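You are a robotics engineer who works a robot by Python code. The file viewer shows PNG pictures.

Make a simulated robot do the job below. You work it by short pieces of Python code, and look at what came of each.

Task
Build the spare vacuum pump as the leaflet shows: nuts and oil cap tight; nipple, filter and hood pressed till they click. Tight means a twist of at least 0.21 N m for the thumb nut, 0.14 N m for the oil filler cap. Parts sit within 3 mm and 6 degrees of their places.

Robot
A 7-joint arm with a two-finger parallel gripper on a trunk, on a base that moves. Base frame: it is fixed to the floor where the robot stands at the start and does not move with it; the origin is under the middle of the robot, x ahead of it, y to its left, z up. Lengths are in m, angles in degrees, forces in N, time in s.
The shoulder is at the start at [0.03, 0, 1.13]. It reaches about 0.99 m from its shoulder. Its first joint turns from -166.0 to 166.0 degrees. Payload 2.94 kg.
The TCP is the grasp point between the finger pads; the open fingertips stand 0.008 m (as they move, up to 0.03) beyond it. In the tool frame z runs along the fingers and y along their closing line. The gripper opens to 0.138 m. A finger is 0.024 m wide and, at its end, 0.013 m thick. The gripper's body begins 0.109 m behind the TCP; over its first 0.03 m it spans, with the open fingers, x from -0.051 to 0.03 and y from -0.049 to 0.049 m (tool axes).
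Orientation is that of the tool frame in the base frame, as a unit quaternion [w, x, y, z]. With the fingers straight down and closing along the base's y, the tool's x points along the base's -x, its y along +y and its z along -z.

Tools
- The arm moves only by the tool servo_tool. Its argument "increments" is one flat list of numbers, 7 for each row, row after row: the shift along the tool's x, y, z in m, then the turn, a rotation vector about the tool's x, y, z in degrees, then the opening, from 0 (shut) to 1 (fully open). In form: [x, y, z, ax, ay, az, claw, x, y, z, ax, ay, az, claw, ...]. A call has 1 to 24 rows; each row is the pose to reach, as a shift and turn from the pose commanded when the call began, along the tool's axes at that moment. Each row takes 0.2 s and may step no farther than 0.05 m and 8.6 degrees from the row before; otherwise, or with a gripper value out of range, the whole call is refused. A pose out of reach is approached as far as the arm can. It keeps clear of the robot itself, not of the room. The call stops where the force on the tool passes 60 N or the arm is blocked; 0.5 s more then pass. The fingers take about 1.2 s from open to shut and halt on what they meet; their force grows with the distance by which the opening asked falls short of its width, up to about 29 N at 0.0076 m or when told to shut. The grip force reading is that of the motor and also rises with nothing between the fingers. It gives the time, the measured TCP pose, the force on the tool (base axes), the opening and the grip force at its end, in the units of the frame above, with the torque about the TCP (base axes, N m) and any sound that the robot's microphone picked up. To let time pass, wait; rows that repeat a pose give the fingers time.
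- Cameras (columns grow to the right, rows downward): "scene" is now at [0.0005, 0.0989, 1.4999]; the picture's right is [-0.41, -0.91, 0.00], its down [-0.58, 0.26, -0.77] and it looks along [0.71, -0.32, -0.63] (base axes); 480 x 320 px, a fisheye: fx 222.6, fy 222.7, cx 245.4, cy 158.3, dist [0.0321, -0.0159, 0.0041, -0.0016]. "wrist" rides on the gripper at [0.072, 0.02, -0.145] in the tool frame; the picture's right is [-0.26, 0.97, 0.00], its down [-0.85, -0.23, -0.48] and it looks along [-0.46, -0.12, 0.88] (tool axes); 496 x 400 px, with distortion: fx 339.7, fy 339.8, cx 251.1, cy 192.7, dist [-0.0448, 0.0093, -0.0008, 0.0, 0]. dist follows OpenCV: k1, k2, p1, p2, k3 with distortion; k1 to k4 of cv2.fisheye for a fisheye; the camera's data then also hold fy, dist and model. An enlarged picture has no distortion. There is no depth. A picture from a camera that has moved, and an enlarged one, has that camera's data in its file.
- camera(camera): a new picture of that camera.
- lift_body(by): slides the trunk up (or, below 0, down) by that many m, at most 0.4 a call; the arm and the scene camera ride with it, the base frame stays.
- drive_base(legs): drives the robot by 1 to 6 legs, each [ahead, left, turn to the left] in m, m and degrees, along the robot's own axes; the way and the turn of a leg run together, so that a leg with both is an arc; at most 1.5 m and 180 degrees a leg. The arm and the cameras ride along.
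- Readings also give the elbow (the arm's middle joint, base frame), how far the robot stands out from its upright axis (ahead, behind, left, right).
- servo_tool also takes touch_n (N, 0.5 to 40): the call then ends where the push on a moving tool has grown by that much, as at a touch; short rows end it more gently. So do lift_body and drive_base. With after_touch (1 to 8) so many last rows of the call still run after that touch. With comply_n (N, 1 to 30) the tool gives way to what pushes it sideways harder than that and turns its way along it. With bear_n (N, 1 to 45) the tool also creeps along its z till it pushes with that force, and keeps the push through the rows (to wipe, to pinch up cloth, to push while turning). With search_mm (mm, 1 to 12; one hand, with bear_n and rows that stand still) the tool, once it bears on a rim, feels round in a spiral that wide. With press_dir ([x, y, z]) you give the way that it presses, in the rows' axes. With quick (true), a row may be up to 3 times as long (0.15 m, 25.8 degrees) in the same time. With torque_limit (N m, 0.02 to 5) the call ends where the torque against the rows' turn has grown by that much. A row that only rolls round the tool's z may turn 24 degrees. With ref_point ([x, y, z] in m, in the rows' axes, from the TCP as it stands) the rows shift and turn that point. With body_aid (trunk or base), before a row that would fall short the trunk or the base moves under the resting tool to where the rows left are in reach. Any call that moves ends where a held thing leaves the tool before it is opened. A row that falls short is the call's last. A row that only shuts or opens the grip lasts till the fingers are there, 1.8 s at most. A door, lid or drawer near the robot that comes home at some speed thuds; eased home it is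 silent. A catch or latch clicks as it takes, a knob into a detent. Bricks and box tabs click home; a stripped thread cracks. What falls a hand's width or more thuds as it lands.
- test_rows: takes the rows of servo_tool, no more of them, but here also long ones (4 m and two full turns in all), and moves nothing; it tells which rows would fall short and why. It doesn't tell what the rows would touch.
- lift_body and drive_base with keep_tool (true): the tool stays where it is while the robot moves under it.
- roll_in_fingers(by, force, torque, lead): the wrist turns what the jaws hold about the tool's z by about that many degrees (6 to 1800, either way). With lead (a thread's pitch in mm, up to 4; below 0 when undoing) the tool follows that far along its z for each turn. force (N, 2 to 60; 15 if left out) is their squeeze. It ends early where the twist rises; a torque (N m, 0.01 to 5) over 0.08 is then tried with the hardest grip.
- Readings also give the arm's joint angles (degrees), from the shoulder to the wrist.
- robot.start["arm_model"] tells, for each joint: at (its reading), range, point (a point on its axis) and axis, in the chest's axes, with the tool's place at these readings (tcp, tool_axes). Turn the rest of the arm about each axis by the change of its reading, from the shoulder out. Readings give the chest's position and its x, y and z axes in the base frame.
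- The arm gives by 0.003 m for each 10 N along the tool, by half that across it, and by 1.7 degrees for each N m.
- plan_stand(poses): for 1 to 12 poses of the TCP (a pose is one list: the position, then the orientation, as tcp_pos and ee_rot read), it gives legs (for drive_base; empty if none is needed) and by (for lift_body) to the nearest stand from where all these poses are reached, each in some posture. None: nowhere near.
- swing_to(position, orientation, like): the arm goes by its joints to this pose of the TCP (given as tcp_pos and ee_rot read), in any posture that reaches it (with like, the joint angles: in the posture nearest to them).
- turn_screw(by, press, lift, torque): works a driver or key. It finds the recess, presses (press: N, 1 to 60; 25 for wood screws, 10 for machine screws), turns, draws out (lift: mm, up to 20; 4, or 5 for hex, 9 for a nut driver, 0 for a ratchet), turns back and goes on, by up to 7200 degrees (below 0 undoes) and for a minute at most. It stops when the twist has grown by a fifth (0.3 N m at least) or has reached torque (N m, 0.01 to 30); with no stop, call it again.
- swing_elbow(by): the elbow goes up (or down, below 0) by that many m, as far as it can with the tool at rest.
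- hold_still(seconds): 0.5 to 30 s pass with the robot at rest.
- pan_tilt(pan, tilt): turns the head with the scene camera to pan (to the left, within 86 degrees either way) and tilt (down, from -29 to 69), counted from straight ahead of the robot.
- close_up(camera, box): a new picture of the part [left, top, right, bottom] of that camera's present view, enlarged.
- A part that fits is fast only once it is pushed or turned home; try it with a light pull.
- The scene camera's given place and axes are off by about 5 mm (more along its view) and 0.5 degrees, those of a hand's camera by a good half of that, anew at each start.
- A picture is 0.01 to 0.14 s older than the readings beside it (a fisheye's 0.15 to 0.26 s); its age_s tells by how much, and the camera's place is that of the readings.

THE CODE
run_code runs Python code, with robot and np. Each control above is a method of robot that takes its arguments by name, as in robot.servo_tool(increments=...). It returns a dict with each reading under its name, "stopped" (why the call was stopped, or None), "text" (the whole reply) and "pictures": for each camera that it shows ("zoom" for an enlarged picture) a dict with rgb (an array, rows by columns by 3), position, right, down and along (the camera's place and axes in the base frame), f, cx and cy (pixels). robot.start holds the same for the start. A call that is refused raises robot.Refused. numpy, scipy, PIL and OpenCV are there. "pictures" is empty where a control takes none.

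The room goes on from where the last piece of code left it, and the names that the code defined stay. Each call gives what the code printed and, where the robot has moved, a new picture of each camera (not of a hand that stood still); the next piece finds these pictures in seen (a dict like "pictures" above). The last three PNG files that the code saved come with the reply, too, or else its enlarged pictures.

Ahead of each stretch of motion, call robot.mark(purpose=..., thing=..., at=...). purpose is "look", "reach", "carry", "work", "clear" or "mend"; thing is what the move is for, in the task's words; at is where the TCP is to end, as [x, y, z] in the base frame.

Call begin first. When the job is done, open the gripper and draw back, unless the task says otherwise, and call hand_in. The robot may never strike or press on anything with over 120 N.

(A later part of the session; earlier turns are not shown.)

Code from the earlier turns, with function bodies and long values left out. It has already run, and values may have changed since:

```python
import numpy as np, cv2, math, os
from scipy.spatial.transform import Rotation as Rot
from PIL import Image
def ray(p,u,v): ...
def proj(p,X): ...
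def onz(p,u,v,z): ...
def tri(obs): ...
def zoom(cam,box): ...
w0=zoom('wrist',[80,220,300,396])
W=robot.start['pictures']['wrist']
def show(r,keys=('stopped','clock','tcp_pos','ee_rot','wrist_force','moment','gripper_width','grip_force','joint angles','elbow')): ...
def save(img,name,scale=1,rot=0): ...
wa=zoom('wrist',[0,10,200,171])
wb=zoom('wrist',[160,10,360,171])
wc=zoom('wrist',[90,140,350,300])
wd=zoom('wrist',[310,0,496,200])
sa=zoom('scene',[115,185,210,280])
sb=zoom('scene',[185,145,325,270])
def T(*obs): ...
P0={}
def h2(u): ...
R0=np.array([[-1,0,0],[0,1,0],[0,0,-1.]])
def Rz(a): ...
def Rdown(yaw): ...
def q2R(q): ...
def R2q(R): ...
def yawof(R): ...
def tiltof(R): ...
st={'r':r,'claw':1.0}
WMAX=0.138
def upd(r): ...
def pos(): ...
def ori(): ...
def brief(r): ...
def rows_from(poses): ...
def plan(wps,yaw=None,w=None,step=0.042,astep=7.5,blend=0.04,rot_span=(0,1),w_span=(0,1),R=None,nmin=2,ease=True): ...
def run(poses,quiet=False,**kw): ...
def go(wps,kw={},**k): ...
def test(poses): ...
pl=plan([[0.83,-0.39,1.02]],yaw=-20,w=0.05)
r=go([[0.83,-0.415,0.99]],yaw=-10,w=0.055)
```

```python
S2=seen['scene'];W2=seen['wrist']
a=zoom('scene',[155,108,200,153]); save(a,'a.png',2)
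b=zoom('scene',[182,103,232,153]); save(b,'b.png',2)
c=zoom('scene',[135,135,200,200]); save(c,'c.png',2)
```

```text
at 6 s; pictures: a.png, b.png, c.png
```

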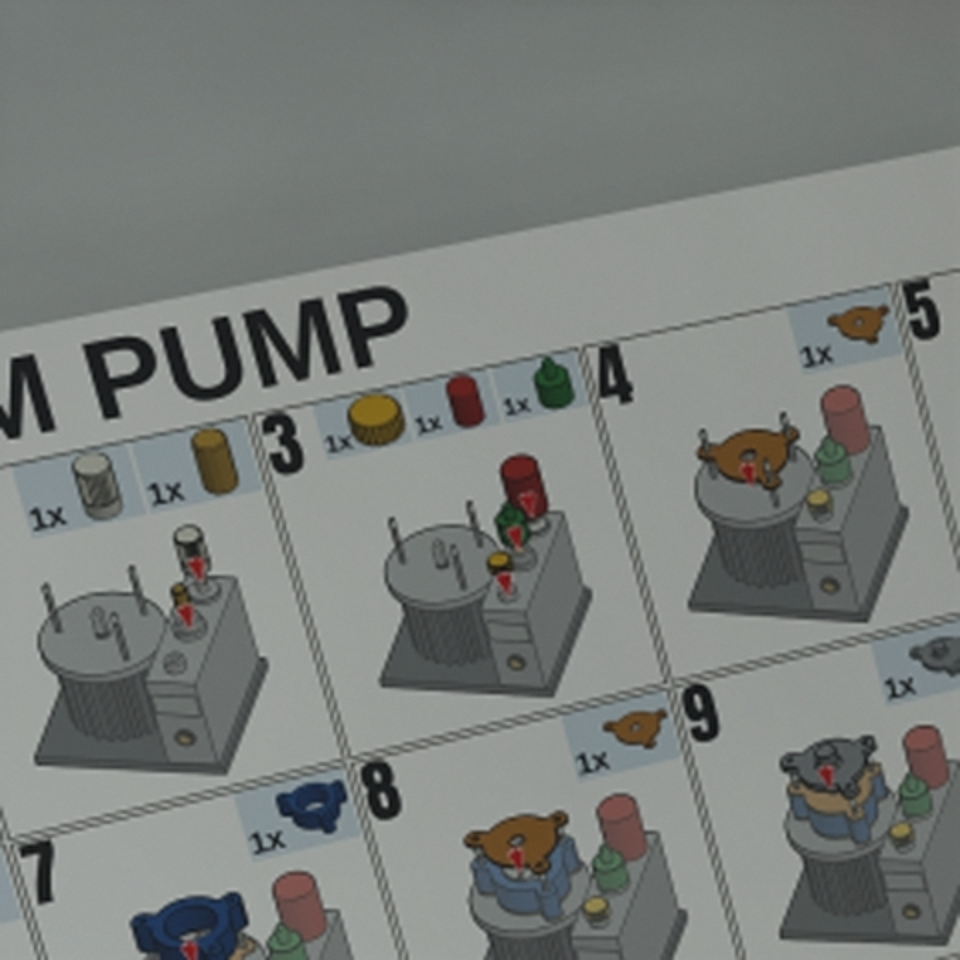

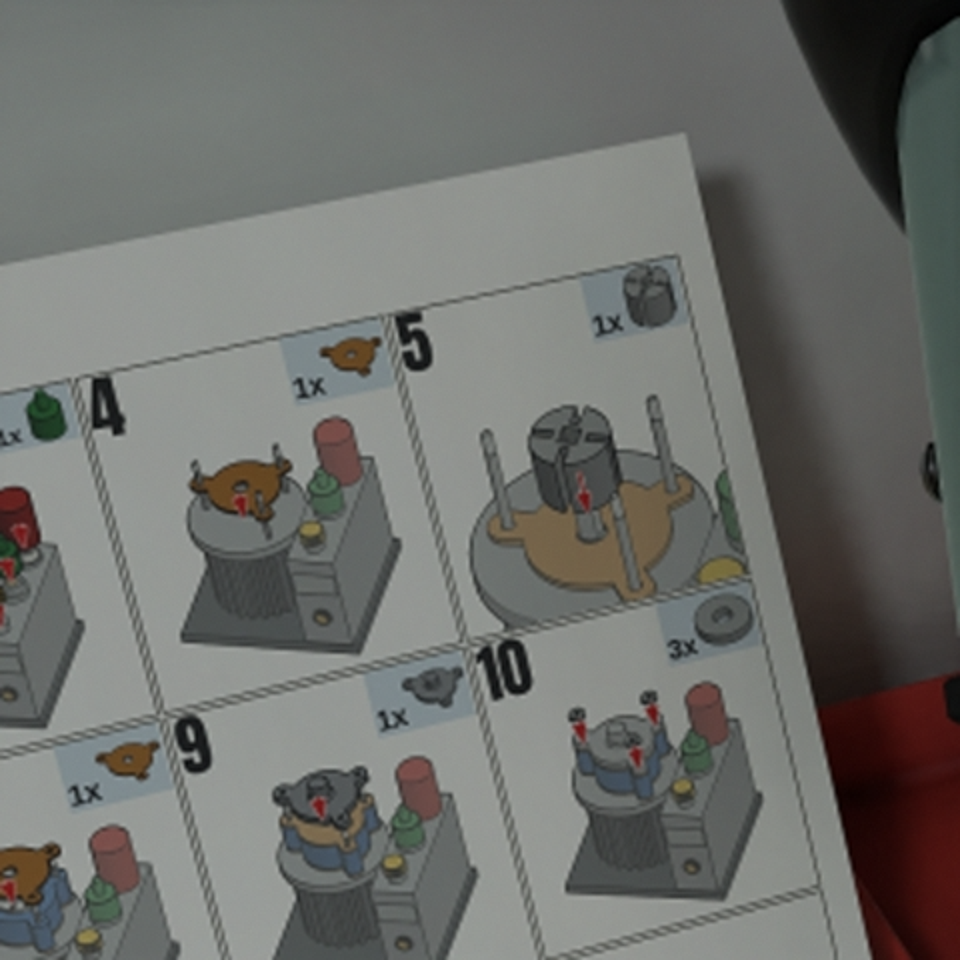

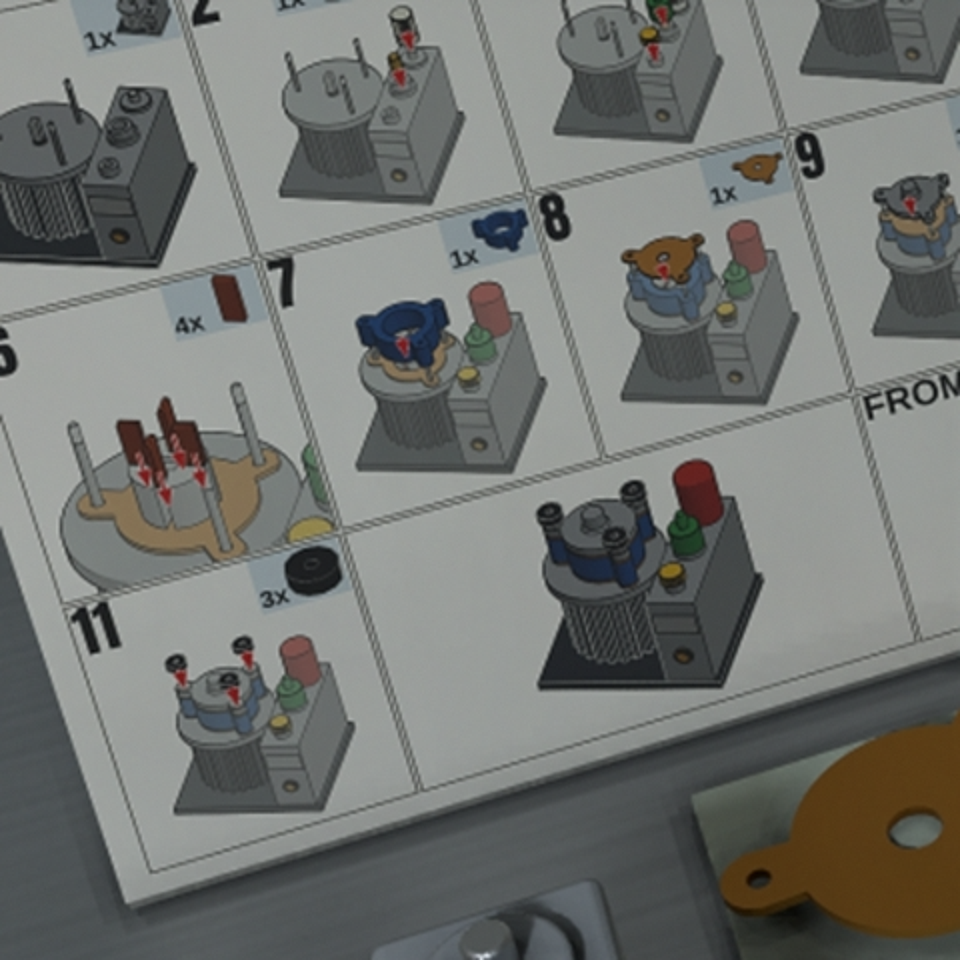

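```python
w2a=zoom('wrist',[130,70,310,230]); save(w2a,'a.png',2)
w2b=zoom('wrist',[270,0,496,210]); save(w2b,'b.png',2)
w2c=zoom('wrist',[90,0,270,145]); save(w2c,'c.png',2)
```

```text
at 6 s; pictures: a.png, b.png, c.png
```

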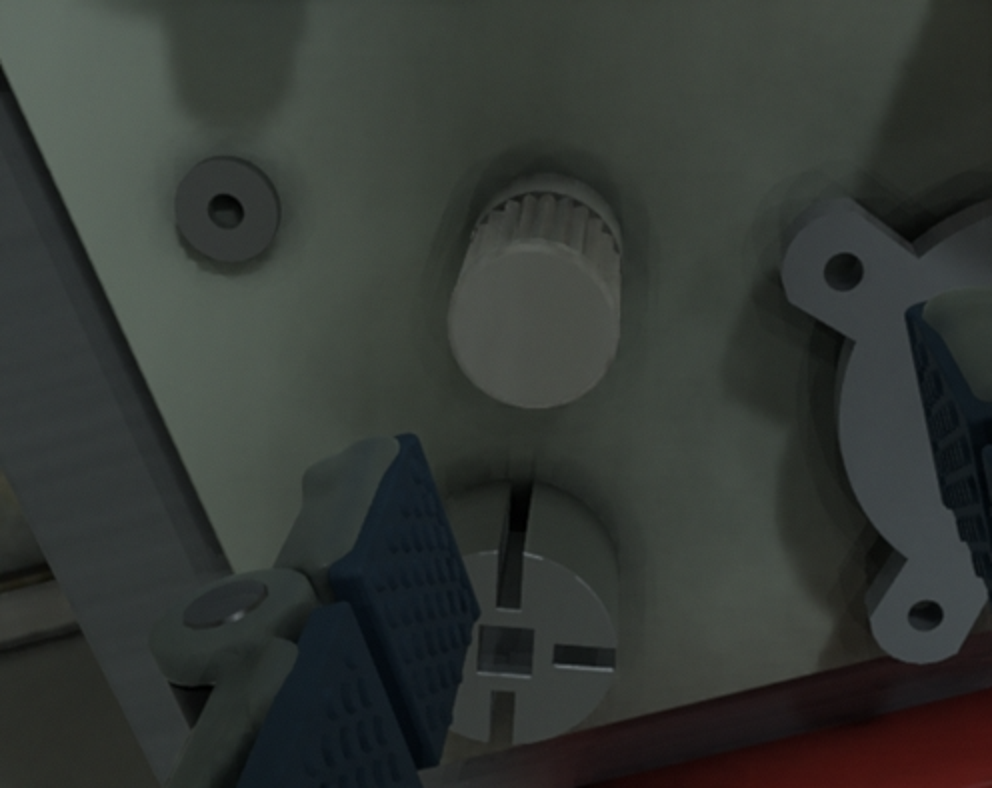

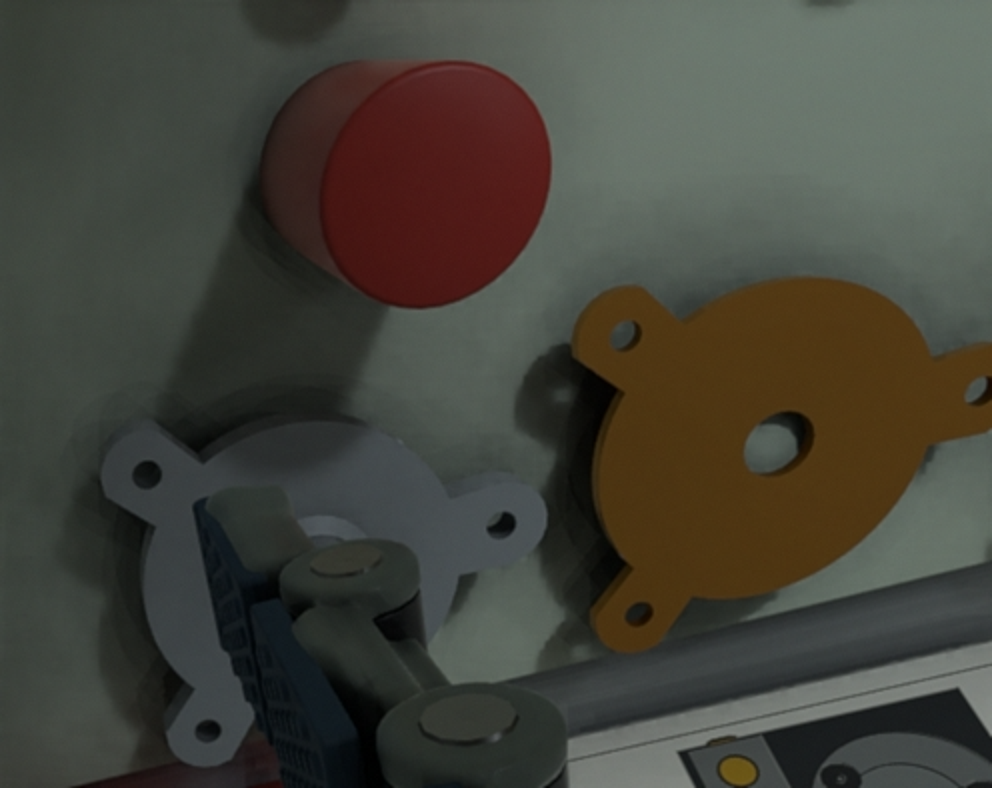

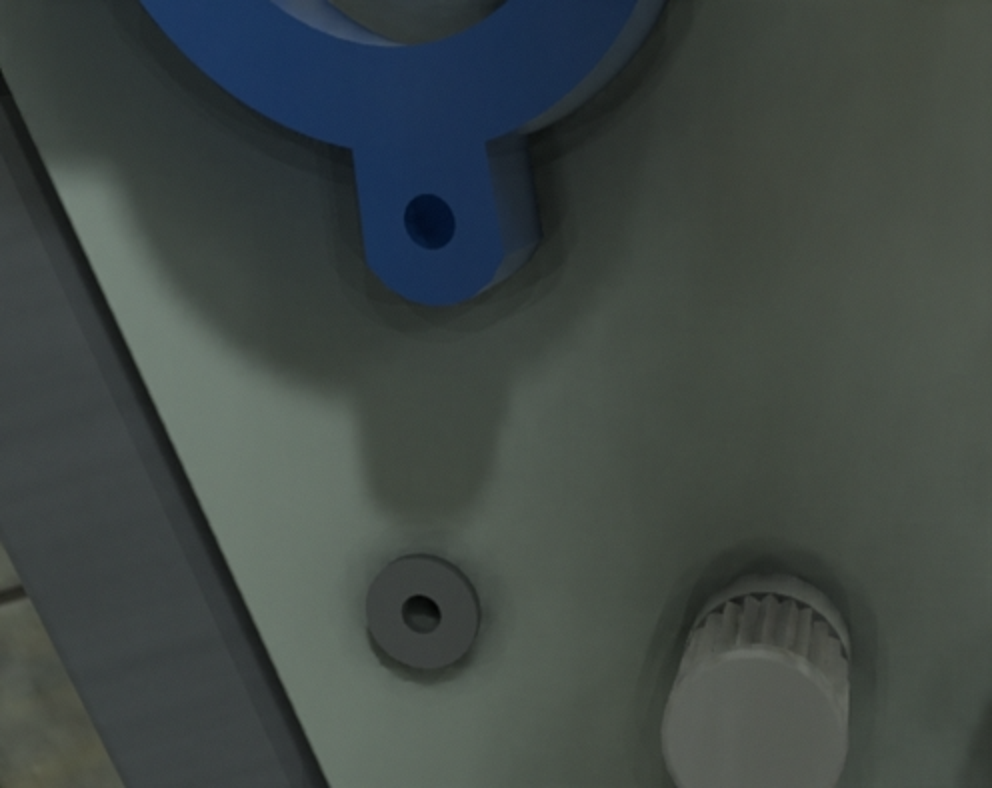

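```python
from scipy.optimize import least_squares
from scipy.ndimage import map_coordinates, gaussian_filter
CAL={'wrist':np.zeros(6),'scene':np.zeros(6)}
def camtype(p): return p.get('cam') or ('scene' if p['position'][2]>1.42 and p['position'][0]<0.5 else 'wrist')
def cor(p,d=None):
    if p.get('cor'): return p
    if d is None: d=CAL[camtype(p)]
    R=np.array([p['right'],p['down'],p['along']]).T
    U,_,Vt=np.linalg.svd(R);R=U@Vt
    q=dict(p); q['position']=np.array(p['position'])+R@d[:3]
    R2=R@Rot.from_rotvec(d[3:6]).as_matrix()
    q['right'],q['down'],q['along']=R2.T; q['cor']=True
    return q
def circ(c,r,a,nrm=None):
    a=np.radians(a); return np.c_[c[0]+r*np.cos(a),c[1]+r*np.sin(a),np.full(len(a),c[2])]
def edges(p,X,Xout,win,sig=1.0,pol=0):
    """search for the strongest edge along the picture normal at the model points X"""
    if '_g' not in p or p.get('_sig')!=sig:
        p['_g']=[gaussian_filter(p['rgb'][...,k].astype(float),sig) for k in range(3)]; p['_sig']=sig
    pc=cor(p); uv=proj(pc,X); n=proj(pc,Xout)-uv
    if len(uv)>4:
        t=np.gradient(uv,axis=0); tn=np.c_[t[:,1],-t[:,0]]; tn/=np.linalg.norm(tn,axis=1)[:,None]+1e-12
        n=tn*np.sign((tn*n).sum(1))[:,None]
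    n/=np.linalg.norm(n,axis=1)[:,None]+1e-12
    s=np.arange(-win,win+0.01,0.25)
    xs=uv[:,0,None]+n[:,0,None]*s; ys=uv[:,1,None]+n[:,1,None]*s
    G=np.array([np.gradient(map_coordinates(g,[ys,xs],order=3,mode='nearest'),axis=1)*4 for g in p['_g']])
    m=np.sqrt((G**2).sum(0))
    if pol: m=m*(np.sign(G.sum(0))==pol)
    k=m.argmax(1); i=np.arange(len(k)); H,W=p['rgb'].shape[:2]
    e=np.c_[xs[i,k],ys[i,k]]
    ok=(k>0)&(k<len(s)-1)&(e[:,0]>2)&(e[:,0]<W-3)&(e[:,1]>2)&(e[:,1]<H-3)
    return e,m[i,k],ok
def planepts(p,uv,z):
    pc=cor(p); return np.array([onz(pc,u,v,z) for u,v in uv])
def fitc(p,uv,z,r,arcs=None,win=(6,3),pol=0,fixr=False,sig=1.0,c0=None):
    """fit a level circle at height z; uv is a first guess of its middle in the picture (full-size pixels)"""
    c=onz(cor(p),uv[0],uv[1],z) if c0 is None else np.array([c0[0],c0[1],z])
    arcs=arcs or [(0,360)]
    for w in win:
        E=[];M=[]
        for a0,a1 in arcs:
            a=np.linspace(a0,a1,max(6,int((a1-a0)/4)))
            e,m,ok=edges(p,circ(c,r,a),circ(c,r*1.05,a),w,sig,pol);E.append(e[ok]);M.append(m[ok])
        E=np.vstack(E);M=np.hstack(M);Q=planepts(p,E,z)[:,:2]
        px=np.linalg.norm(c-p['position'])/p['f']
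        wt=np.minimum(M/np.median(M),1.3)
        f=lambda x:(np.linalg.norm(Q-x[:2],axis=1)-(r if fixr else x[2]))/px*wt
        s=least_squares(f,[c[0],c[1],r],loss='cauchy',f_scale=0.5,x_scale=1e-3)
        c=np.array([s.x[0],s.x[1],z]); r=r if fixr else s.x[2]
    res=np.abs(f(s.x))
    out=dict(c=c,r=r,uv=proj(cor(p),c)[0],E=E,res=float(np.median(res)),inl=float((res<1).mean()),p=p)
    p.setdefault('_fits',[]).append(out)
    return out
def overlay(p,name,scale=2,curves=(),pts=(),fits=True,gain=1.0):
    im=np.clip(p['rgb'].astype(float)*gain,0,255).astype(np.uint8)
    im=cv2.resize(im,None,fx=scale,fy=scale,interpolation=cv2.INTER_CUBIC)
    tr=lambda uv:np.round(((np.array(uv)+0.5)*scale-0.5)*16).astype(np.int32)
    pc=cor(p)
    if fits:
        for f in p.get('_fits',[]):
            for e in f['E']: cv2.circle(im,tuple(int(x) for x in tr(e)),12,(0,255,0),-1,cv2.LINE_AA,4)
            cv2.circle(im,tuple(int(x) for x in tr(f['uv'])),30,(255,0,255),-1,cv2.LINE_AA,4)
    cols=[(255,255,0),(0,255,255),(255,0,255),(255,128,0)]
    for i,cv in enumerate(curves): cv2.polylines(im,[tr(proj(pc,cv))],False,cols[i%4],1,cv2.LINE_AA,4)
    for X in pts: cv2.circle(im,tuple(int(x) for x in tr(proj(pc,X)[0])),36,(255,60,60),-1,cv2.LINE_AA,4)
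    Image.fromarray(im).save(name)
OBS=[]
def ob(name,p,u,v,z=None,r=None,sg=1.0,**k):
    """u,v in the doubled picture"""
    uv=(h2(u),h2(v))
    if r is not None:
        f=fitc(p,uv,z,r,**k); print(name,'c',f['c'],'d %.2f'%(f['r']*2000),'res %.2f inl %.2f'%(f['res'],f['inl']),'shift',np.round((f['uv']-uv)*2,1)); uv=f['uv']
    OBS.append(dict(n=name,p=p,uv=np.array(uv),sg=sg))
    return f if r is not None else None
ob('washerC',w2a,226,211,0.832,0.003,win=(4,2));ob('washerC',sb,677,275)
ob('filterTop',w2a,533,325,0.865,0.012,arcs=[(-110,110),(140,220)]);ob('filterTop',sb,594,232,0.865,0.012,win=(3,2))
ob('rotorTop',w2a,505,651);ob('rotorTop',sb,577,175)
ob('coverH1',w2a,843,272,0.84,0.003,win=(3,2));ob('coverH1',wc,247,421,0.84,0.003,win=(2,1.5));ob('coverH1',sb,514,268)
ob('coverH2',w2a,925,615,0.84,0.003,win=(3,2));ob('coverH2',wc,310,542,0.84,0.003,win=(2,1.5));ob('coverH2',sb,464,199)
ob('coverH3',w2b,501,524,0.84,0.003,win=(3,2));ob('coverH3',wc,442,444,0.84,0.003,win=(2,1.5));ob('coverH3',sb,380,268)
ob('hoodTop',w2b,436,183,0.885,0.019);ob('hoodTop',wc,317,337,0.885,0.019,win=(4,2));ob('hoodTop',sb,466,307,0.885,0.019,win=(4,2))
ob('pBH1',w2b,626,335);ob('pBH1',wc,488,354);ob('pBH1',sb,355,327)
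ob('pBH2',w2b,639,613);ob('pBH2',wc,538,482);ob('pBH2',sb,312,252)
ob('pBC',w2b,779,442);ob('pBC',wc,585,402);ob('pBC',sb,284,306)
ob('ringH3',w2c,430,221,0.86,0.003,win=(3,2));ob('ringH3',sb,691,315)
for nm,obs in dict(matFL=[(sb,164,851),(wb,721,26)],matFR=[(sb,920,499),(wa,72,492)],matBL=[(sb,2,349),(wc,972,393)],washerA=[(sb,266,730),(wb,524,211)],washerB=[(sb,337,709),(wb,398,230)],brassTop=[(sb,412,620),(wb,245,345)],nutA=[(sb,309,460),(wb,397,716)],nutB=[(sb,499,425),(wa,831,740)],nutC=[(sb,574,543),(wa,721,481)],capTop=[(sb,557,466),(wa,732,633)],nippleTop=[(sb,139,456),(wb,704,731)],pAC=[(sb,108,364),(wc,836,341)],ringH1=[(sb,680,426),(wa,486,672)],ringH2=[(sb,799,371),(wa,245,756)],oilport=[(sa,666,408),(wd,498,257)],inport=[(sa,630,262),(wd,525,471)],stud1top=[(sa,434,353),(wd,827,303)],stud1bot=[(sa,487,459),(wd,690,269)],stud2bot=[(sa,466,295),(wd,692,508)],stud3bot=[(sa,235,461),(wd,975,320)],shaftTop=[(sa,348,355),(wd,884,383)]).items():
    for p,u,v in obs: ob(nm,p,u,v,sg=1.5)
PT={}
LEVEL=[['matFL','matFR','matBL'],['washerA','washerB','washerC'],['nutA','nutB','nutC'],['ringH1','ringH2','ringH3'],['coverH1','coverH2','coverH3'],['stud1bot','stud2bot','stud3bot'],['pBH1','pBH2','pBC','pAC']]
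ZFIX={}
EXTRA=[]
def key(p): return (camtype(p),)+tuple(np.round(p['position'],4))+tuple(np.round(p['along'],4))
def pin(pos_,R,f,cx,cy,X):
    c=R.T@(X-pos_); return np.array([c[0]/c[2]*f+cx,c[1]/c[2]*f+cy]),c[2]
def BA(verbose=True,pn=0.00025,an=0.0005):
    from collections import Counter
    cnt=Counter(o['n'] for o in OBS); names=[n for n in cnt if len({key(o['p']) for o in OBS if o['n']==n})>1]
    O=[o for o in OBS if o['n'] in names]; views=sorted({key(o['p']) for o in O if camtype(o['p'])=='wrist'})
    X0=[PT[n] if n in PT else tri([(cor(o['p']),*o['uv']) for o in O if o['n']==n])[0] for n in names]
    pi=np.array([names.index(o['n']) for o in O]); vi=np.array([views.index(key(o['p'])) if camtype(o['p'])=='wrist' else -1 for o in O])
    Rn=np.array([np.array([q['right'],q['down'],q['along']]).T for q in (cor(o['p'],np.zeros(6)) for o in O)]); Pn=np.array([o['p']['position'] for o in O])
    xy=[];wt=[]
    for o,R in zip(O,Rn):
        d=R.T@ray(cor(o['p'],np.zeros(6)),*o['uv'])[1]; xy.append(d[:2]/d[2]); wt.append(min(o['p']['f'],2000)/(0.5*o['sg']))
    xy=np.array(xy);wt=np.array(wt); nv=len(views)
    def f(x):
        dw,ds=x[:6],x[6:12]; V=np.vstack([x[12:12+6*nv].reshape(-1,6),np.zeros(6)]); X=x[12+6*nv:].reshape(-1,3)
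        D=np.where((vi>=0)[:,None],dw+V[vi],ds)
        c=np.einsum('nij,ni->nj',Rn,X[pi]-Pn)-D[:,:3]
        c=Rot.from_rotvec(-D[:,3:]).apply(c)
        res=[((c[:,:2]/c[:,2:]-xy)*wt[:,None]).ravel(),dw[:3]/0.003,dw[3:]/0.005,ds[:3]/np.array([.005,.005,.008]),ds[3:]/0.009,(V[:-1,:3]/pn).ravel(),(V[:-1,3:]/an).ravel()]
        for g in LEVEL:
            z=np.array([X[names.index(n),2] for n in g if n in names])
            if len(z)>1: res.append((z-z.mean())/0.0002)
        for n,z in ZFIX.items():
            if n in names: res.append([(X[names.index(n),2]-z)/0.0003])
        for e in EXTRA: res.append(e(dw,{n:X[i] for i,n in enumerate(names)}))
        return np.concatenate(res)
    x0=np.r_[CAL['wrist'],CAL['scene'],np.zeros(6*nv),np.ravel(X0)]
    s=least_squares(f,x0,loss='soft_l1',f_scale=2.0,x_scale=1e-3,max_nfev=40)
    CAL['wrist'],CAL['scene']=s.x[:6].copy(),s.x[6:12].copy()
    X=s.x[12+6*nv:].reshape(-1,3)
    C=np.linalg.pinv(s.jac.T@s.jac); sd=np.sqrt(np.diag(C))
    for n,x in zip(names,X): PT[n]=x.copy()
    rr=np.linalg.norm(s.fun[:2*len(O)].reshape(-1,2),axis=1)
    print('wrist',CAL['wrist'][:3]*1e3,np.degrees(CAL['wrist'][3:]),'sd',np.round(sd[:3]*1e3,2),np.round(np.degrees(sd[3:6]),2));print('scene',CAL['scene'][:3]*1e3,np.degrees(CAL['scene'][3:]),'rms',np.sqrt((rr**2).mean()))
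    print('view noise max mm/deg',np.abs(s.x[12:12+6*nv].reshape(-1,6)[:,:3]).max()*1e3,np.degrees(np.abs(s.x[12:12+6*nv].reshape(-1,6)[:,3:]).max()))
    for i,n in enumerate(names):
        if verbose is True or (verbose and n in verbose): print('%-10s'%n,X[i],'sd',np.round(sd[12+6*nv+3*i:][:3]*1e3,1),'res',np.round(rr[pi==i],1))
BA()
overlay(w2a,'a.png',gain=1.6)
```

```text
washerC c [ 0.8031 -0.4883  0.832 ] d 6.48 res 0.01 inl 1.00 shift [-0.6  0.3]
filterTop c [ 0.8376 -0.4408  0.865 ] d 28.66 res 0.15 inl 0.84 shift [-0.1  3.1]
filterTop c [ 0.8493 -0.4362  0.865 ] d 30.23 res 0.28 inl 1.00 shift [ 0.6 -2.3]
coverH1 c [ 0.8591 -0.3904  0.84  ] d 7.11 res 0.00 inl 1.00 shift [ 0.2 -0.3]
coverH1 c [ 0.857  -0.3872  0.84  ] d 6.68 res 0.00 inl 1.00 shift [ 1.2 -0.2]
coverH2 c [ 0.932  -0.4022  0.84  ] d 7.05 res 0.00 inl 1.00 shift [0.1 0.3]
coverH2 c [ 0.931  -0.3993  0.84  ] d 6.68 res 0.00 inl 1.00 shift [ 0.1 -0.1]
coverH3 c [ 0.9084 -0.3158  0.84  ] d 6.84 res 0.02 inl 0.99 shift [0.1 1.1]
coverH3 c [ 0.9075 -0.3116  0.84  ] d 6.55 res 0.02 inl 1.00 shift [0.4 0. ]
hoodTop c [ 0.8167 -0.3212  0.885 ] d 42.25 res 0.10 inl 1.00 shift [-1.9  6.9]
hoodTop c [ 0.8134 -0.3121  0.885 ] d 43.49 res 0.13 inl 0.99 shift [-0.3  0.7]
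hoodTop c [ 0.8248 -0.3095  0.885 ] d 44.43 res 0.14 inl 0.96 shift [0.  0.6]
ringH3 c [ 0.7532 -0.4482  0.86  ] d 6.97 res 0.01 inl 1.00 shift [-0.8  0.5]
wrist [0.2866 0.9219 0.37  ] [ 0.0794  0.259  -0.0856] sd [2.65 2.7  2.81] [0.16 0.12 0.19]
scene [ 1.195   1.8826 -4.8418] [-0.4391  0.3837 -0.1399] rms 0.5070058215266513
view noise max mm/deg 0.016026826272530756 0.005053900215129515
washerC    [ 0.8075 -0.4946  0.8101] sd [2.9 2.8 3.4] res [0.1 0.4]
filterTop  [ 0.8414 -0.4416  0.8557] sd [3.  2.8 3.4] res [0.  0.1]
rotorTop   [ 0.9045 -0.481   0.84  ] sd [3.2 2.9 3.9] res [0.2 0.8]
coverH1    [ 0.8629 -0.3893  0.8315] sd [3.  2.8 3.1] res [0.4 0.3 1.6]
coverH2    [ 0.938  -0.4012  0.8316] sd [3.  2.8 3.1] res [0.3 0.2 0.9]
coverH3    [ 0.9136 -0.3123  0.8315] sd [3.1 2.9 3.1] res [0.1 0.5 0.3]
hoodTop    [ 0.8208 -0.3165  0.871 ] sd [2.9 2.8 3. ] res [0.3 0.3 0.5]
pBH1       [ 0.8818 -0.2714  0.8257] sd [3.  2.9 3. ] res [0.4 0.8 0.3]
pBH2       [ 0.957  -0.2833  0.8258] sd [3.1 2.9 3. ] res [0.6 0.5 1.5]
pBC        [ 0.9247 -0.2418  0.8257] sd [3.1 2.9 3. ] res [0.  0.2 0.2]
ringH3     [ 0.7538 -0.4514  0.8425] sd [2.9 2.8 3.2] res [0.  0.2]
matFL      [ 0.6624 -0.017   0.8044] sd [3.3 3.  3.7] res [2.  0.9]
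matFR      [ 0.5867 -0.4906  0.8044] sd [3.  3.4 3.7] res [0.6 0.3]
matBL      [ 1.0145 -0.0731  0.8044] sd [4.4 3.  3.8] res [0.7 0.5]
washerA    [ 0.6831 -0.0883  0.8101] sd [3.2 2.9 3.4] res [0.2 0.1]
washerB    [ 0.6719 -0.1248  0.8101] sd [3.2 2.9 3.4] res [0.4 0.2]
brassTop   [ 0.6785 -0.1772  0.8383] sd [3.1 2.9 4.1] res [0.2 0.1]
nutA       [ 0.8079 -0.1911  0.8236] sd [3.4 2.9 3.8] res [0.4 0.2]
nutB       [ 0.7646 -0.3025  0.8236] sd [3.2 3.  3.8] res [0.2 0.1]
nutC       [ 0.6732 -0.2868  0.8236] sd [3.1 3.  3.8] res [0.1 0.1]
capTop     [ 0.7161 -0.3085  0.8314] sd [3.2 3.2 4.6] res [0.1 0. ]
nippleTop  [ 0.84   -0.0984  0.8615] sd [3.6 2.9 4.6] res [0.2 0.1]
pAC        [ 0.9442 -0.1218  0.8257] sd [3.3 3.  3. ] res [0. 0.]
ringH1     [ 0.6912 -0.3833  0.8424] sd [3.  2.9 3.2] res [0.5 0.3]
ringH2     [ 0.681  -0.4746  0.8424] sd [2.9 3.  3.2] res [0.2 0.1]
oilport    [0.7346 0.031  0.9526] sd [3.2 2.9 3.5] res [0.2 0.1]
inport     [0.794 0.021 0.962] sd [3.3 2.9 3.7] res [0.7 0.5]
stud1top   [0.7683 0.09   0.9961] sd [3.3 3.  3.4] res [0.2 0.2]
stud1bot   [0.7708 0.0914 0.924 ] sd [3.3 3.  3.5] res [0.5 0.4]
stud2bot   [0.8465 0.0785 0.924 ] sd [3.5 3.1 3.5] res [0.2 0.1]
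stud3bot   [0.8227 0.1679 0.924 ] sd [3.5 3.3 3.5] res [0.7 0.5]
shaftTop   [0.8112 0.1184 0.9639] sd [3.4 3.1 3.5] res [0. 0.]
at 6 s; pictures: a.png
```

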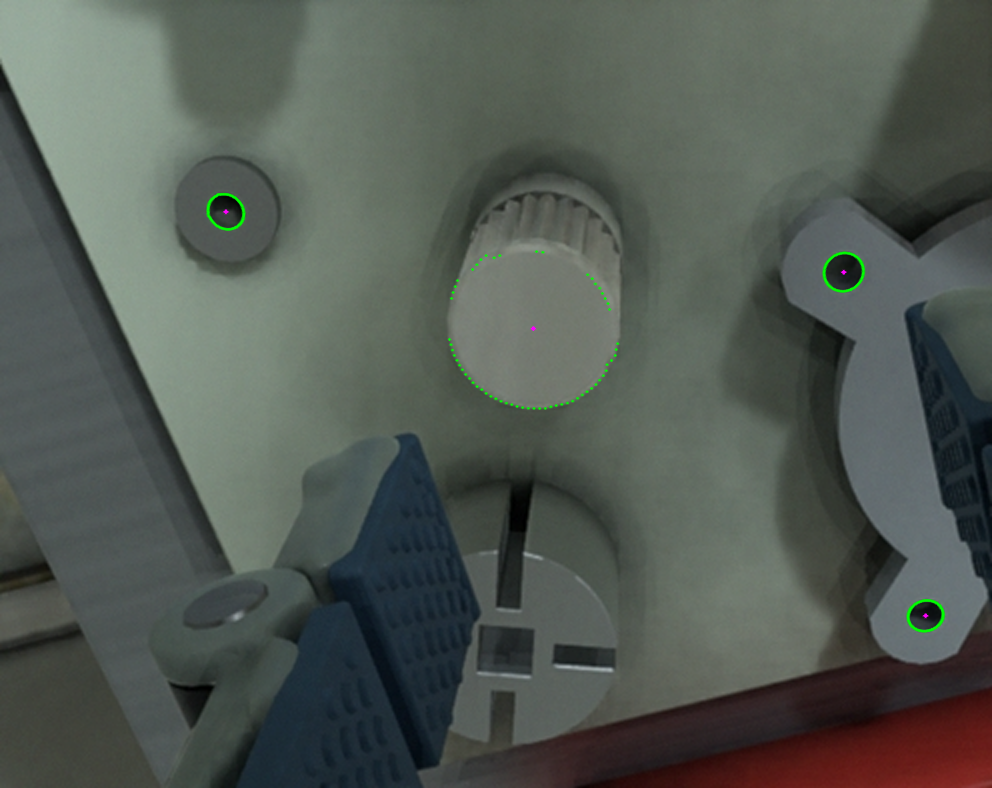

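```python
CM=np.array([0.072,0.02,-0.145])
Rc=np.array([W['right'],W['down'],W['along']]).T
Rt0=np.array(robot.start['arm_model']['tool_axes']).T
print(Rt0.T@Rc, Rt0.T@(W['position']-np.array(robot.start['tcp_pos'])))
print(q2R(st['r']['ee_rot']).T@np.array([W2['right'],W2['down'],W2['along']]).T, ori().T@(W2['position']-pos()))
fl=zoom('wrist',[150,145,250,290]); save(np.clip(fl['rgb']*2.0,0,255).astype(np.uint8),'a.png',2)
fr=zoom('wrist',[290,115,390,260]); save(np.clip(fr['rgb']*2.0,0,255).astype(np.uint8),'b.png',2)
```

```text
[[-0.2627 -0.849  -0.4584]
 [ 0.9649 -0.2315 -0.124 ]
 [-0.0009 -0.4748  0.8801]] [ 0.072   0.0195 -0.1443]
[[-0.2626 -0.8487 -0.4591]
 [ 0.9649 -0.2311 -0.1245]
 [-0.0004 -0.4757  0.8796]] [ 0.0711  0.0194 -0.1438]
at 6 s; pictures: a.png, b.png
```

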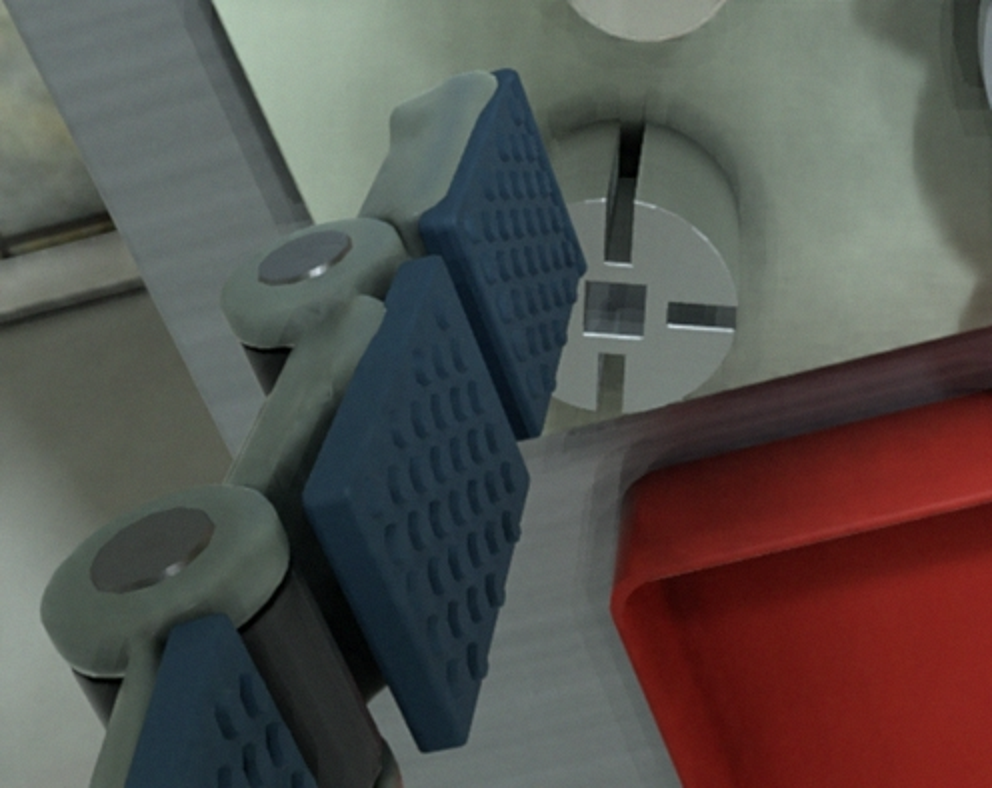

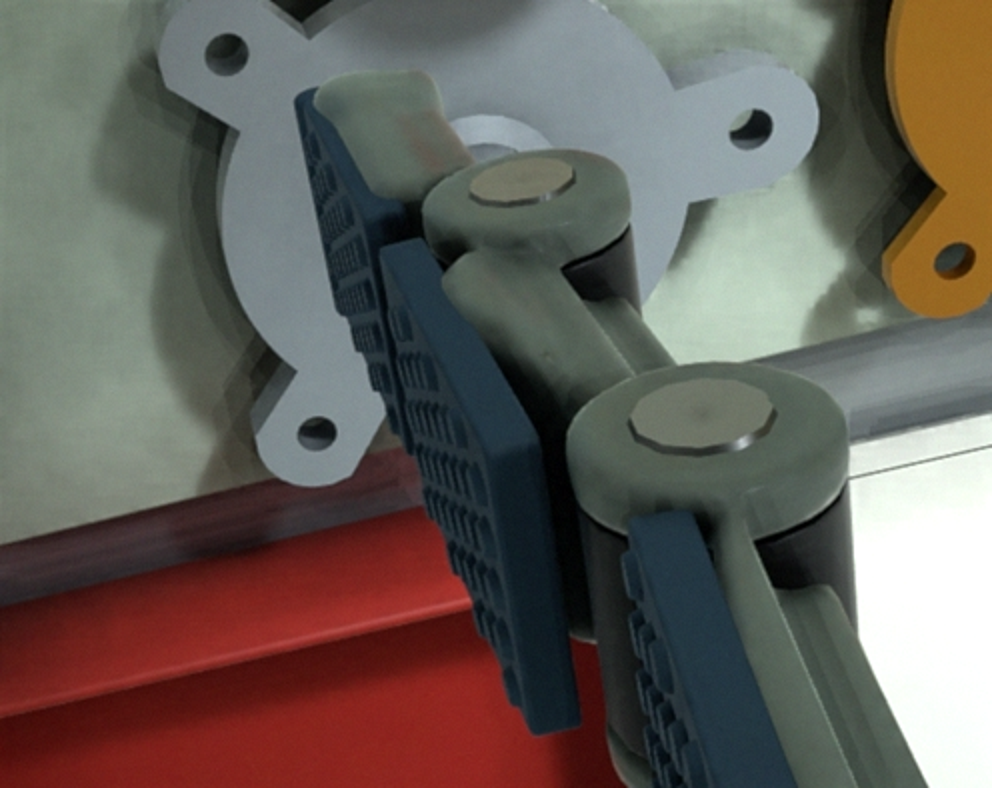

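```python
for i in range(3):
    r=robot.camera(camera='wrist'); print({k:v for k,v in r.items() if k not in('pictures','text')}); print(r['pictures']['wrist']['position'],r['pictures']['wrist']['along'])
print(W2['position'],W2['along'])
RCT=Rt0.T@Rc
U,_,Vt=np.linalg.svd(RCT);RCT=U@Vt
CM=np.array([0.072,0.0195,-0.1443])
def toolpose(p):
    q=cor({k:v for k,v in p.items() if k!='cor'},np.zeros(6))
    R=np.array([q['right'],q['down'],q['along']]).T@RCT.T
    return np.array(p['position'])-R@CM,R
def toolray(p,u,v):
    o,d=ray(cor(p),u,v); t,R=toolpose(p); return R.T@(o-t),R.T@d
def tool_on(p,u,v,ax,val):
    o,d=toolray(p,u,v); return o+d*(val-o[ax])/d[ax]
print(toolpose(W2)[0])
for nm,p,u,v,x in [('L near tip',fl,513,68,.012),('L far tip',fl,586,270,-.012),('L near root',fl,440,225,.012),('L far root',fl,540,437,-.012),('R near tip',fr,295,94,.012),('R near root',fr,372,222,.012)]:
    print(nm,'x-fixed',tool_on(p,h2(u),h2(v),0,x),'y-fixed',tool_on(p,h2(u),h2(v),1,-0.0276 if nm[0]=='L' else 0.0276))
```

```text
{'stopped': None, 'taken': ''}
[ 0.7624 -0.3844  1.1326] [ 0.4325 -0.2006 -0.879 ]
{'stopped': None, 'taken': ''}
[ 0.7624 -0.3844  1.1326] [ 0.4325 -0.2006 -0.879 ]
{'stopped': None, 'taken': ''}
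[ 0.7624 -0.3844  1.1326] [ 0.4325 -0.2006 -0.879 ]
[ 0.7624 -0.3844  1.1326] [ 0.4325 -0.2006 -0.879 ]
[ 0.8303 -0.4159  0.9885]
L near tip x-fixed [ 0.012  -0.0218  0.0204] y-fixed [ 0.0037 -0.0276  0.0437]
L far tip x-fixed [-0.012  -0.0223  0.0224] y-fixed [-0.0226 -0.0276  0.0437]
L near root x-fixed [ 0.012  -0.0239 -0.0116] y-fixed [ 0.007  -0.0276 -0.0004]
L far root x-fixed [-0.012  -0.0238 -0.0079] y-fixed [-0.0192 -0.0276  0.004 ]
R near tip x-fixed [0.012  0.0315 0.0202] y-fixed [ 0.0313  0.0276 -0.0337]
R near root x-fixed [ 0.012   0.033  -0.0123] y-fixed [ 0.0356  0.0276 -0.0651]
at 6 s; pictures: none, as the robot has not moved
```

```python
for nm,p,u,v,x in [('L near tip',wc,123,290,.012),('L far tip',wc,194,434,-.012),('R near tip',wd,518,495,.012),('R far tip',wd,528,672,-.012)]:
    print(nm,'x-fixed',tool_on(p,h2(u),h2(v),0,x),'z-fixed',tool_on(p,h2(u),h2(v),2,0.008))
for nm,p,u,v,x in [('L near tip',fl,513,68,.012),('L far tip',fl,586,270,-.012),('R near tip',fr,295,94,.012)]:
    print(nm,[tool_on(p,h2(u),h2(v),2,z) for z in (0.022,0.026,0.03)])
```

```text
L near tip x-fixed [ 0.012  -0.0613  0.0007] z-fixed [ 0.009  -0.0654  0.008 ]
L far tip x-fixed [-0.012  -0.0626  0.0023] z-fixed [-0.0152 -0.0658  0.008 ]
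R near tip x-fixed [0.012  0.071  0.0003] z-fixed [0.0088 0.0738 0.008 ]
R far tip x-fixed [-0.012   0.0715  0.0022] z-fixed [-0.0153  0.0736  0.008 ]
L near tip [array([ 0.0114, -0.0222,  0.022 ]), array([ 0.01  , -0.0232,  0.026 ]), array([ 0.0086, -0.0242,  0.03  ])]
L far tip [array([-0.0118, -0.0222,  0.022 ]), array([-0.0138, -0.0232,  0.026 ]), array([-0.0158, -0.0242,  0.03  ])]
R near tip [array([0.0114, 0.0317, 0.022 ]), array([0.0099, 0.032 , 0.026 ]), array([0.0085, 0.0323, 0.03  ])]
at 6 s; pictures: none, as the robot has not moved
```

```python
def toolray_d(p,u,v,dw):
    o,d=ray(cor({k:x for k,x in p.items() if k not in('cor',)},dw),u,v); t,R=toolpose(p); return R.T@(o-t),R.T@d
FT=[(0.1382,0.008,[(wc,123,290,1,-1),(wc,194,434,-1,-1),(wd,518,495,1,1),(wd,528,672,-1,1)]),
    (0.0551,None,[(fl,513,68,1,-1),(fl,586,270,-1,-1),(fr,295,94,1,1)])]
FTD=[]
for w_,z_,L in FT:
    FTD.append((w_,z_,[(RCT.T@toolray_d(p,h2(u),h2(v),np.zeros(6))[1],sx,sy) for p,u,v,sx,sy in L]))
def fingers(dw,P,ret=False):
    o=CM+RCT@dw[:3]; Rr=RCT@Rot.from_rotvec(dw[3:]).as_matrix(); res=[];zs=[]
    for w_,z_,L in FTD:
        D=np.array([Rr@d for d,_,_ in L]); sl=D[:,:2]/D[:,2:]; tg=np.array([[0.012*sx,w_/2*sy] for _,sx,sy in L])-o[:2]
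        h=(sl*tg).sum()/(sl*sl).sum(); res+=list(((sl*h-tg)/0.0005).ravel()); zs.append(h+o[2])
        if z_ is not None: res.append((h+o[2]-z_)/0.0008)
    return (np.array(res),zs) if ret else np.array(res)
EXTRA[:]=[fingers]
BA(); print(fingers(CAL['wrist'],None,True))
```

```text
wrist [-4.2669 -0.6923  0.7959] [ 0.1119  0.2263 -0.1337] sd [0.43 0.55 0.81] [0.13 0.11 0.13]
scene [ 5.2266  2.8949 -4.2834] [-0.4645  0.4351 -0.2151] rms 0.5053637022560242
view noise max mm/deg 0.03214752745874389 0.006235166831924027
washerC    [ 0.8042 -0.4983  0.8091] sd [0.7 0.8 2.1] res [0.1 0.4]
filterTop  [ 0.8381 -0.4453  0.8546] sd [0.8 0.6 2.1] res [0.  0.1]
rotorTop   [ 0.9012 -0.4847  0.8389] sd [1.4 1.  2.7] res [0.2 0.7]
coverH1    [ 0.8596 -0.3931  0.8303] sd [0.7 0.5 1.5] res [0.4 0.3 1.6]
coverH2    [ 0.9346 -0.4049  0.8303] sd [0.9 0.6 1.5] res [0.3 0.2 0.9]
coverH3    [ 0.9102 -0.316   0.8303] sd [0.9 0.7 1.5] res [0.1 0.4 0.3]
hoodTop    [ 0.8174 -0.3203  0.8698] sd [0.6 0.5 1.3] res [0.3 0.2 0.6]
pBH1       [ 0.8785 -0.2752  0.8244] sd [0.8 0.7 1.3] res [0.4 0.8 0.3]
pBH2       [ 0.9536 -0.287   0.8245] sd [0.9 0.7 1.3] res [0.6 0.5 1.5]
pBC        [ 0.9213 -0.2456  0.8244] sd [0.9 0.8 1.3] res [0.  0.2 0.2]
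ringH3     [ 0.7506 -0.4552  0.8415] sd [0.6 0.6 1.9] res [0.  0.1]
matFL      [ 0.6588 -0.0209  0.8035] sd [1.2 1.  2.7] res [1.9 0.9]
matFR      [ 0.5834 -0.4945  0.8035] sd [0.8 2.  2.7] res [0.7 0.3]
matBL      [ 1.0105 -0.0768  0.8035] sd [2.6 1.1 2.7] res [0.6 0.5]
washerA    [ 0.6796 -0.0921  0.8092] sd [1.1 0.8 2.1] res [0.2 0.1]
washerB    [ 0.6684 -0.1286  0.8092] sd [1.  0.8 2.1] res [0.4 0.2]
brassTop   [ 0.6751 -0.1809  0.8374] sd [1.  0.9 3.2] res [0.1 0.1]
nutA       [ 0.8043 -0.1948  0.8226] sd [1.4 0.8 2.8] res [0.4 0.2]
nutB       [ 0.7611 -0.3063  0.8226] sd [1.2 1.2 2.8] res [0.2 0.1]
nutC       [ 0.6698 -0.2906  0.8226] sd [0.9 1.2 2.8] res [0.1 0.1]
capTop     [ 0.7126 -0.3122  0.8305] sd [1.1 1.6 3.7] res [0.1 0.1]
nippleTop  [ 0.8365 -0.1022  0.8602] sd [2.  0.8 3.7] res [0.2 0.1]
pAC        [ 0.9407 -0.1255  0.8244] sd [1.3 1.  1.3] res [0. 0.]
ringH1     [ 0.6878 -0.387   0.8415] sd [0.8 1.  1.9] res [0.5 0.3]
ringH2     [ 0.6777 -0.4784  0.8415] sd [0.8 1.3 1.9] res [0.2 0.1]
oilport    [0.7311 0.0272 0.9514] sd [1.1 1.  2.4] res [0.1 0.1]
inport     [0.7906 0.0173 0.9607] sd [1.4 1.  2.6] res [0.8 0.6]
stud1top   [0.7649 0.0863 0.9948] sd [1.2 1.3 2.2] res [0.3 0.2]
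stud1bot   [0.7673 0.0876 0.9228] sd [1.2 1.3 2.2] res [0.5 0.4]
stud2bot   [0.8429 0.0748 0.9228] sd [1.5 1.3 2.2] res [0.1 0.1]
stud3bot   [0.8191 0.164  0.9227] sd [1.5 1.7 2.2] res [0.7 0.5]
shaftTop   [0.8077 0.1147 0.9626] sd [1.5 1.5 2.3] res [0. 0.]
(array([-0.0684,  0.4642, -0.1264, -0.2797, -0.1933,  0.0548,  0.0065, -0.2579, -0.1282,  0.0907, -0.1827,  0.1799, -0.1639,  0.0381,  0.6671]), [np.float64(0.007897450359052316), np.float64(0.02839642240869436)])
at 6 s; pictures: none, as the robot has not moved
```

```python
def sync():
    p=robot.camera(camera='wrist')['pictures']['wrist']; st['pose']=toolpose(p); st['W']=p; return p
def upd(r):
    st['r']=r
    if 'wrist' in r.get('pictures',{}): st['pose']=toolpose(r['pictures']['wrist'])
    else: st['pose']=(np.array(r['tcp_pos'],float),q2R(r['ee_rot']))
    return r
def pos(): return st['pose'][0].copy()
def ori(): return st['pose'][1].copy()
sync()
robot.mark(purpose='reach',thing='filter',at=[0.838,-0.445,0.863])
r=go([[0.838,-0.445,0.92],[0.838,-0.445,0.863]],yaw=-10,w=0.046,step=0.03)
print(pos()); sync(); print(pos())
```

```text
t 7.7 stop: None | pos [0.8369, -0.4424, 0.8617] yaw -10.1 tilt [ 0.11 -0.01] | F [0.1, -0.2, -0.7] M [0.0, 0.0, 0.0] | w 0.0469 g 0.1 | q [12.9, 56.0, -28.9, 75.7, 29.1, 55.6, -47.4] el [0.6593, -0.1938, 1.3051]
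   >> joints allow a turn about the tool's z of: [240.0, -170.0]
[ 0.8369 -0.4424  0.8617]
[ 0.8374 -0.4435  0.8614]
at 8 s; pictures: scene, wrist
```

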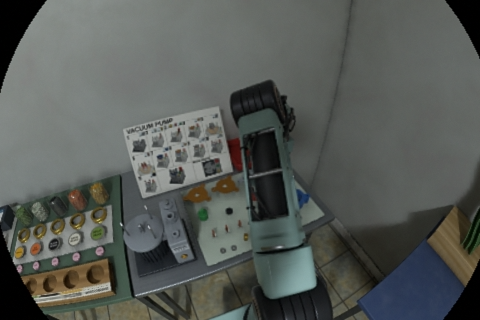

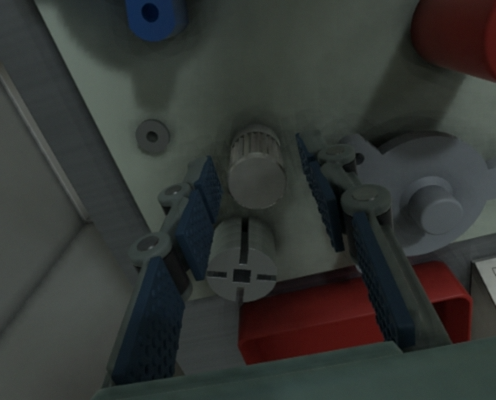

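```python
def bright(p,g=None):
    im=p['rgb'].astype(float)
    g=g or min(3,200/np.percentile(im.max(2),97))
    return np.clip(im*g,0,255).astype(np.uint8)
def look(X,half=60,name=None,cam='wrist',g=None):
    """enlarged picture round a point in space"""
    p=sync() if cam=='wrist' else robot.camera(camera='scene')['pictures']['scene']
    u,v=proj(cor(p),X)[0]; Wd,Hd=(496,400) if cam=='wrist' else (480,320)
    hv=half*400/496 if cam=='wrist' else half
    u=np.clip(u,half,Wd-half); v=np.clip(v,hv,Hd-hv)
    z=zoom(cam,[u-half,v-hv,u+half,v+hv]); z['cam']=cam
    if name: save(bright(z,g),name,2)
    return z
def obc(name,p,r,X=None,add=True,sg=1.0,**k):
    X=PT[name] if X is None else np.array(X,float)
    f=fitc(p,None,X[2],r,c0=X,**k)
    print(name,'c',f['c'],'d %.2f'%(f['r']*2000),'res %.2f inl %.2f'%(f['res'],f['inl']),'dxy mm',np.round((f['c']-X)[:2]*1e3,2))
    if add: OBS.append(dict(n=name,p=p,uv=f['uv'],sg=sg))
    return f
z1=look(PT['filterTop'],60); obc('filterTop',z1,0.0148,arcs=[(-100,80)],win=(12,4),sg=3); overlay(z1,'a.png',gain=2)
z2=look(PT['rotorTop'],60,'b.png')
z3=look(PT['washerC'],50); obc('washerC',z3,0.0034,win=(10,3)); 
z4=look(PT['ringH3'],50); obc('ringH3',z4,0.0035,win=(10,3)); overlay(z4,'c.png',gain=2)
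```

```text
filterTop c [ 0.8373 -0.4444  0.8546] d 29.90 res 0.24 inl 0.97 dxy mm [-0.85  0.97]
washerC c [ 0.8033 -0.4973  0.8091] d 7.09 res 0.03 inl 1.00 dxy mm [-0.9   1.03]
ringH3 c [ 0.7497 -0.4541  0.8415] d 7.50 res 0.10 inl 1.00 dxy mm [-0.9   1.03]
at 8 s; pictures: a.png, b.png, c.png
```

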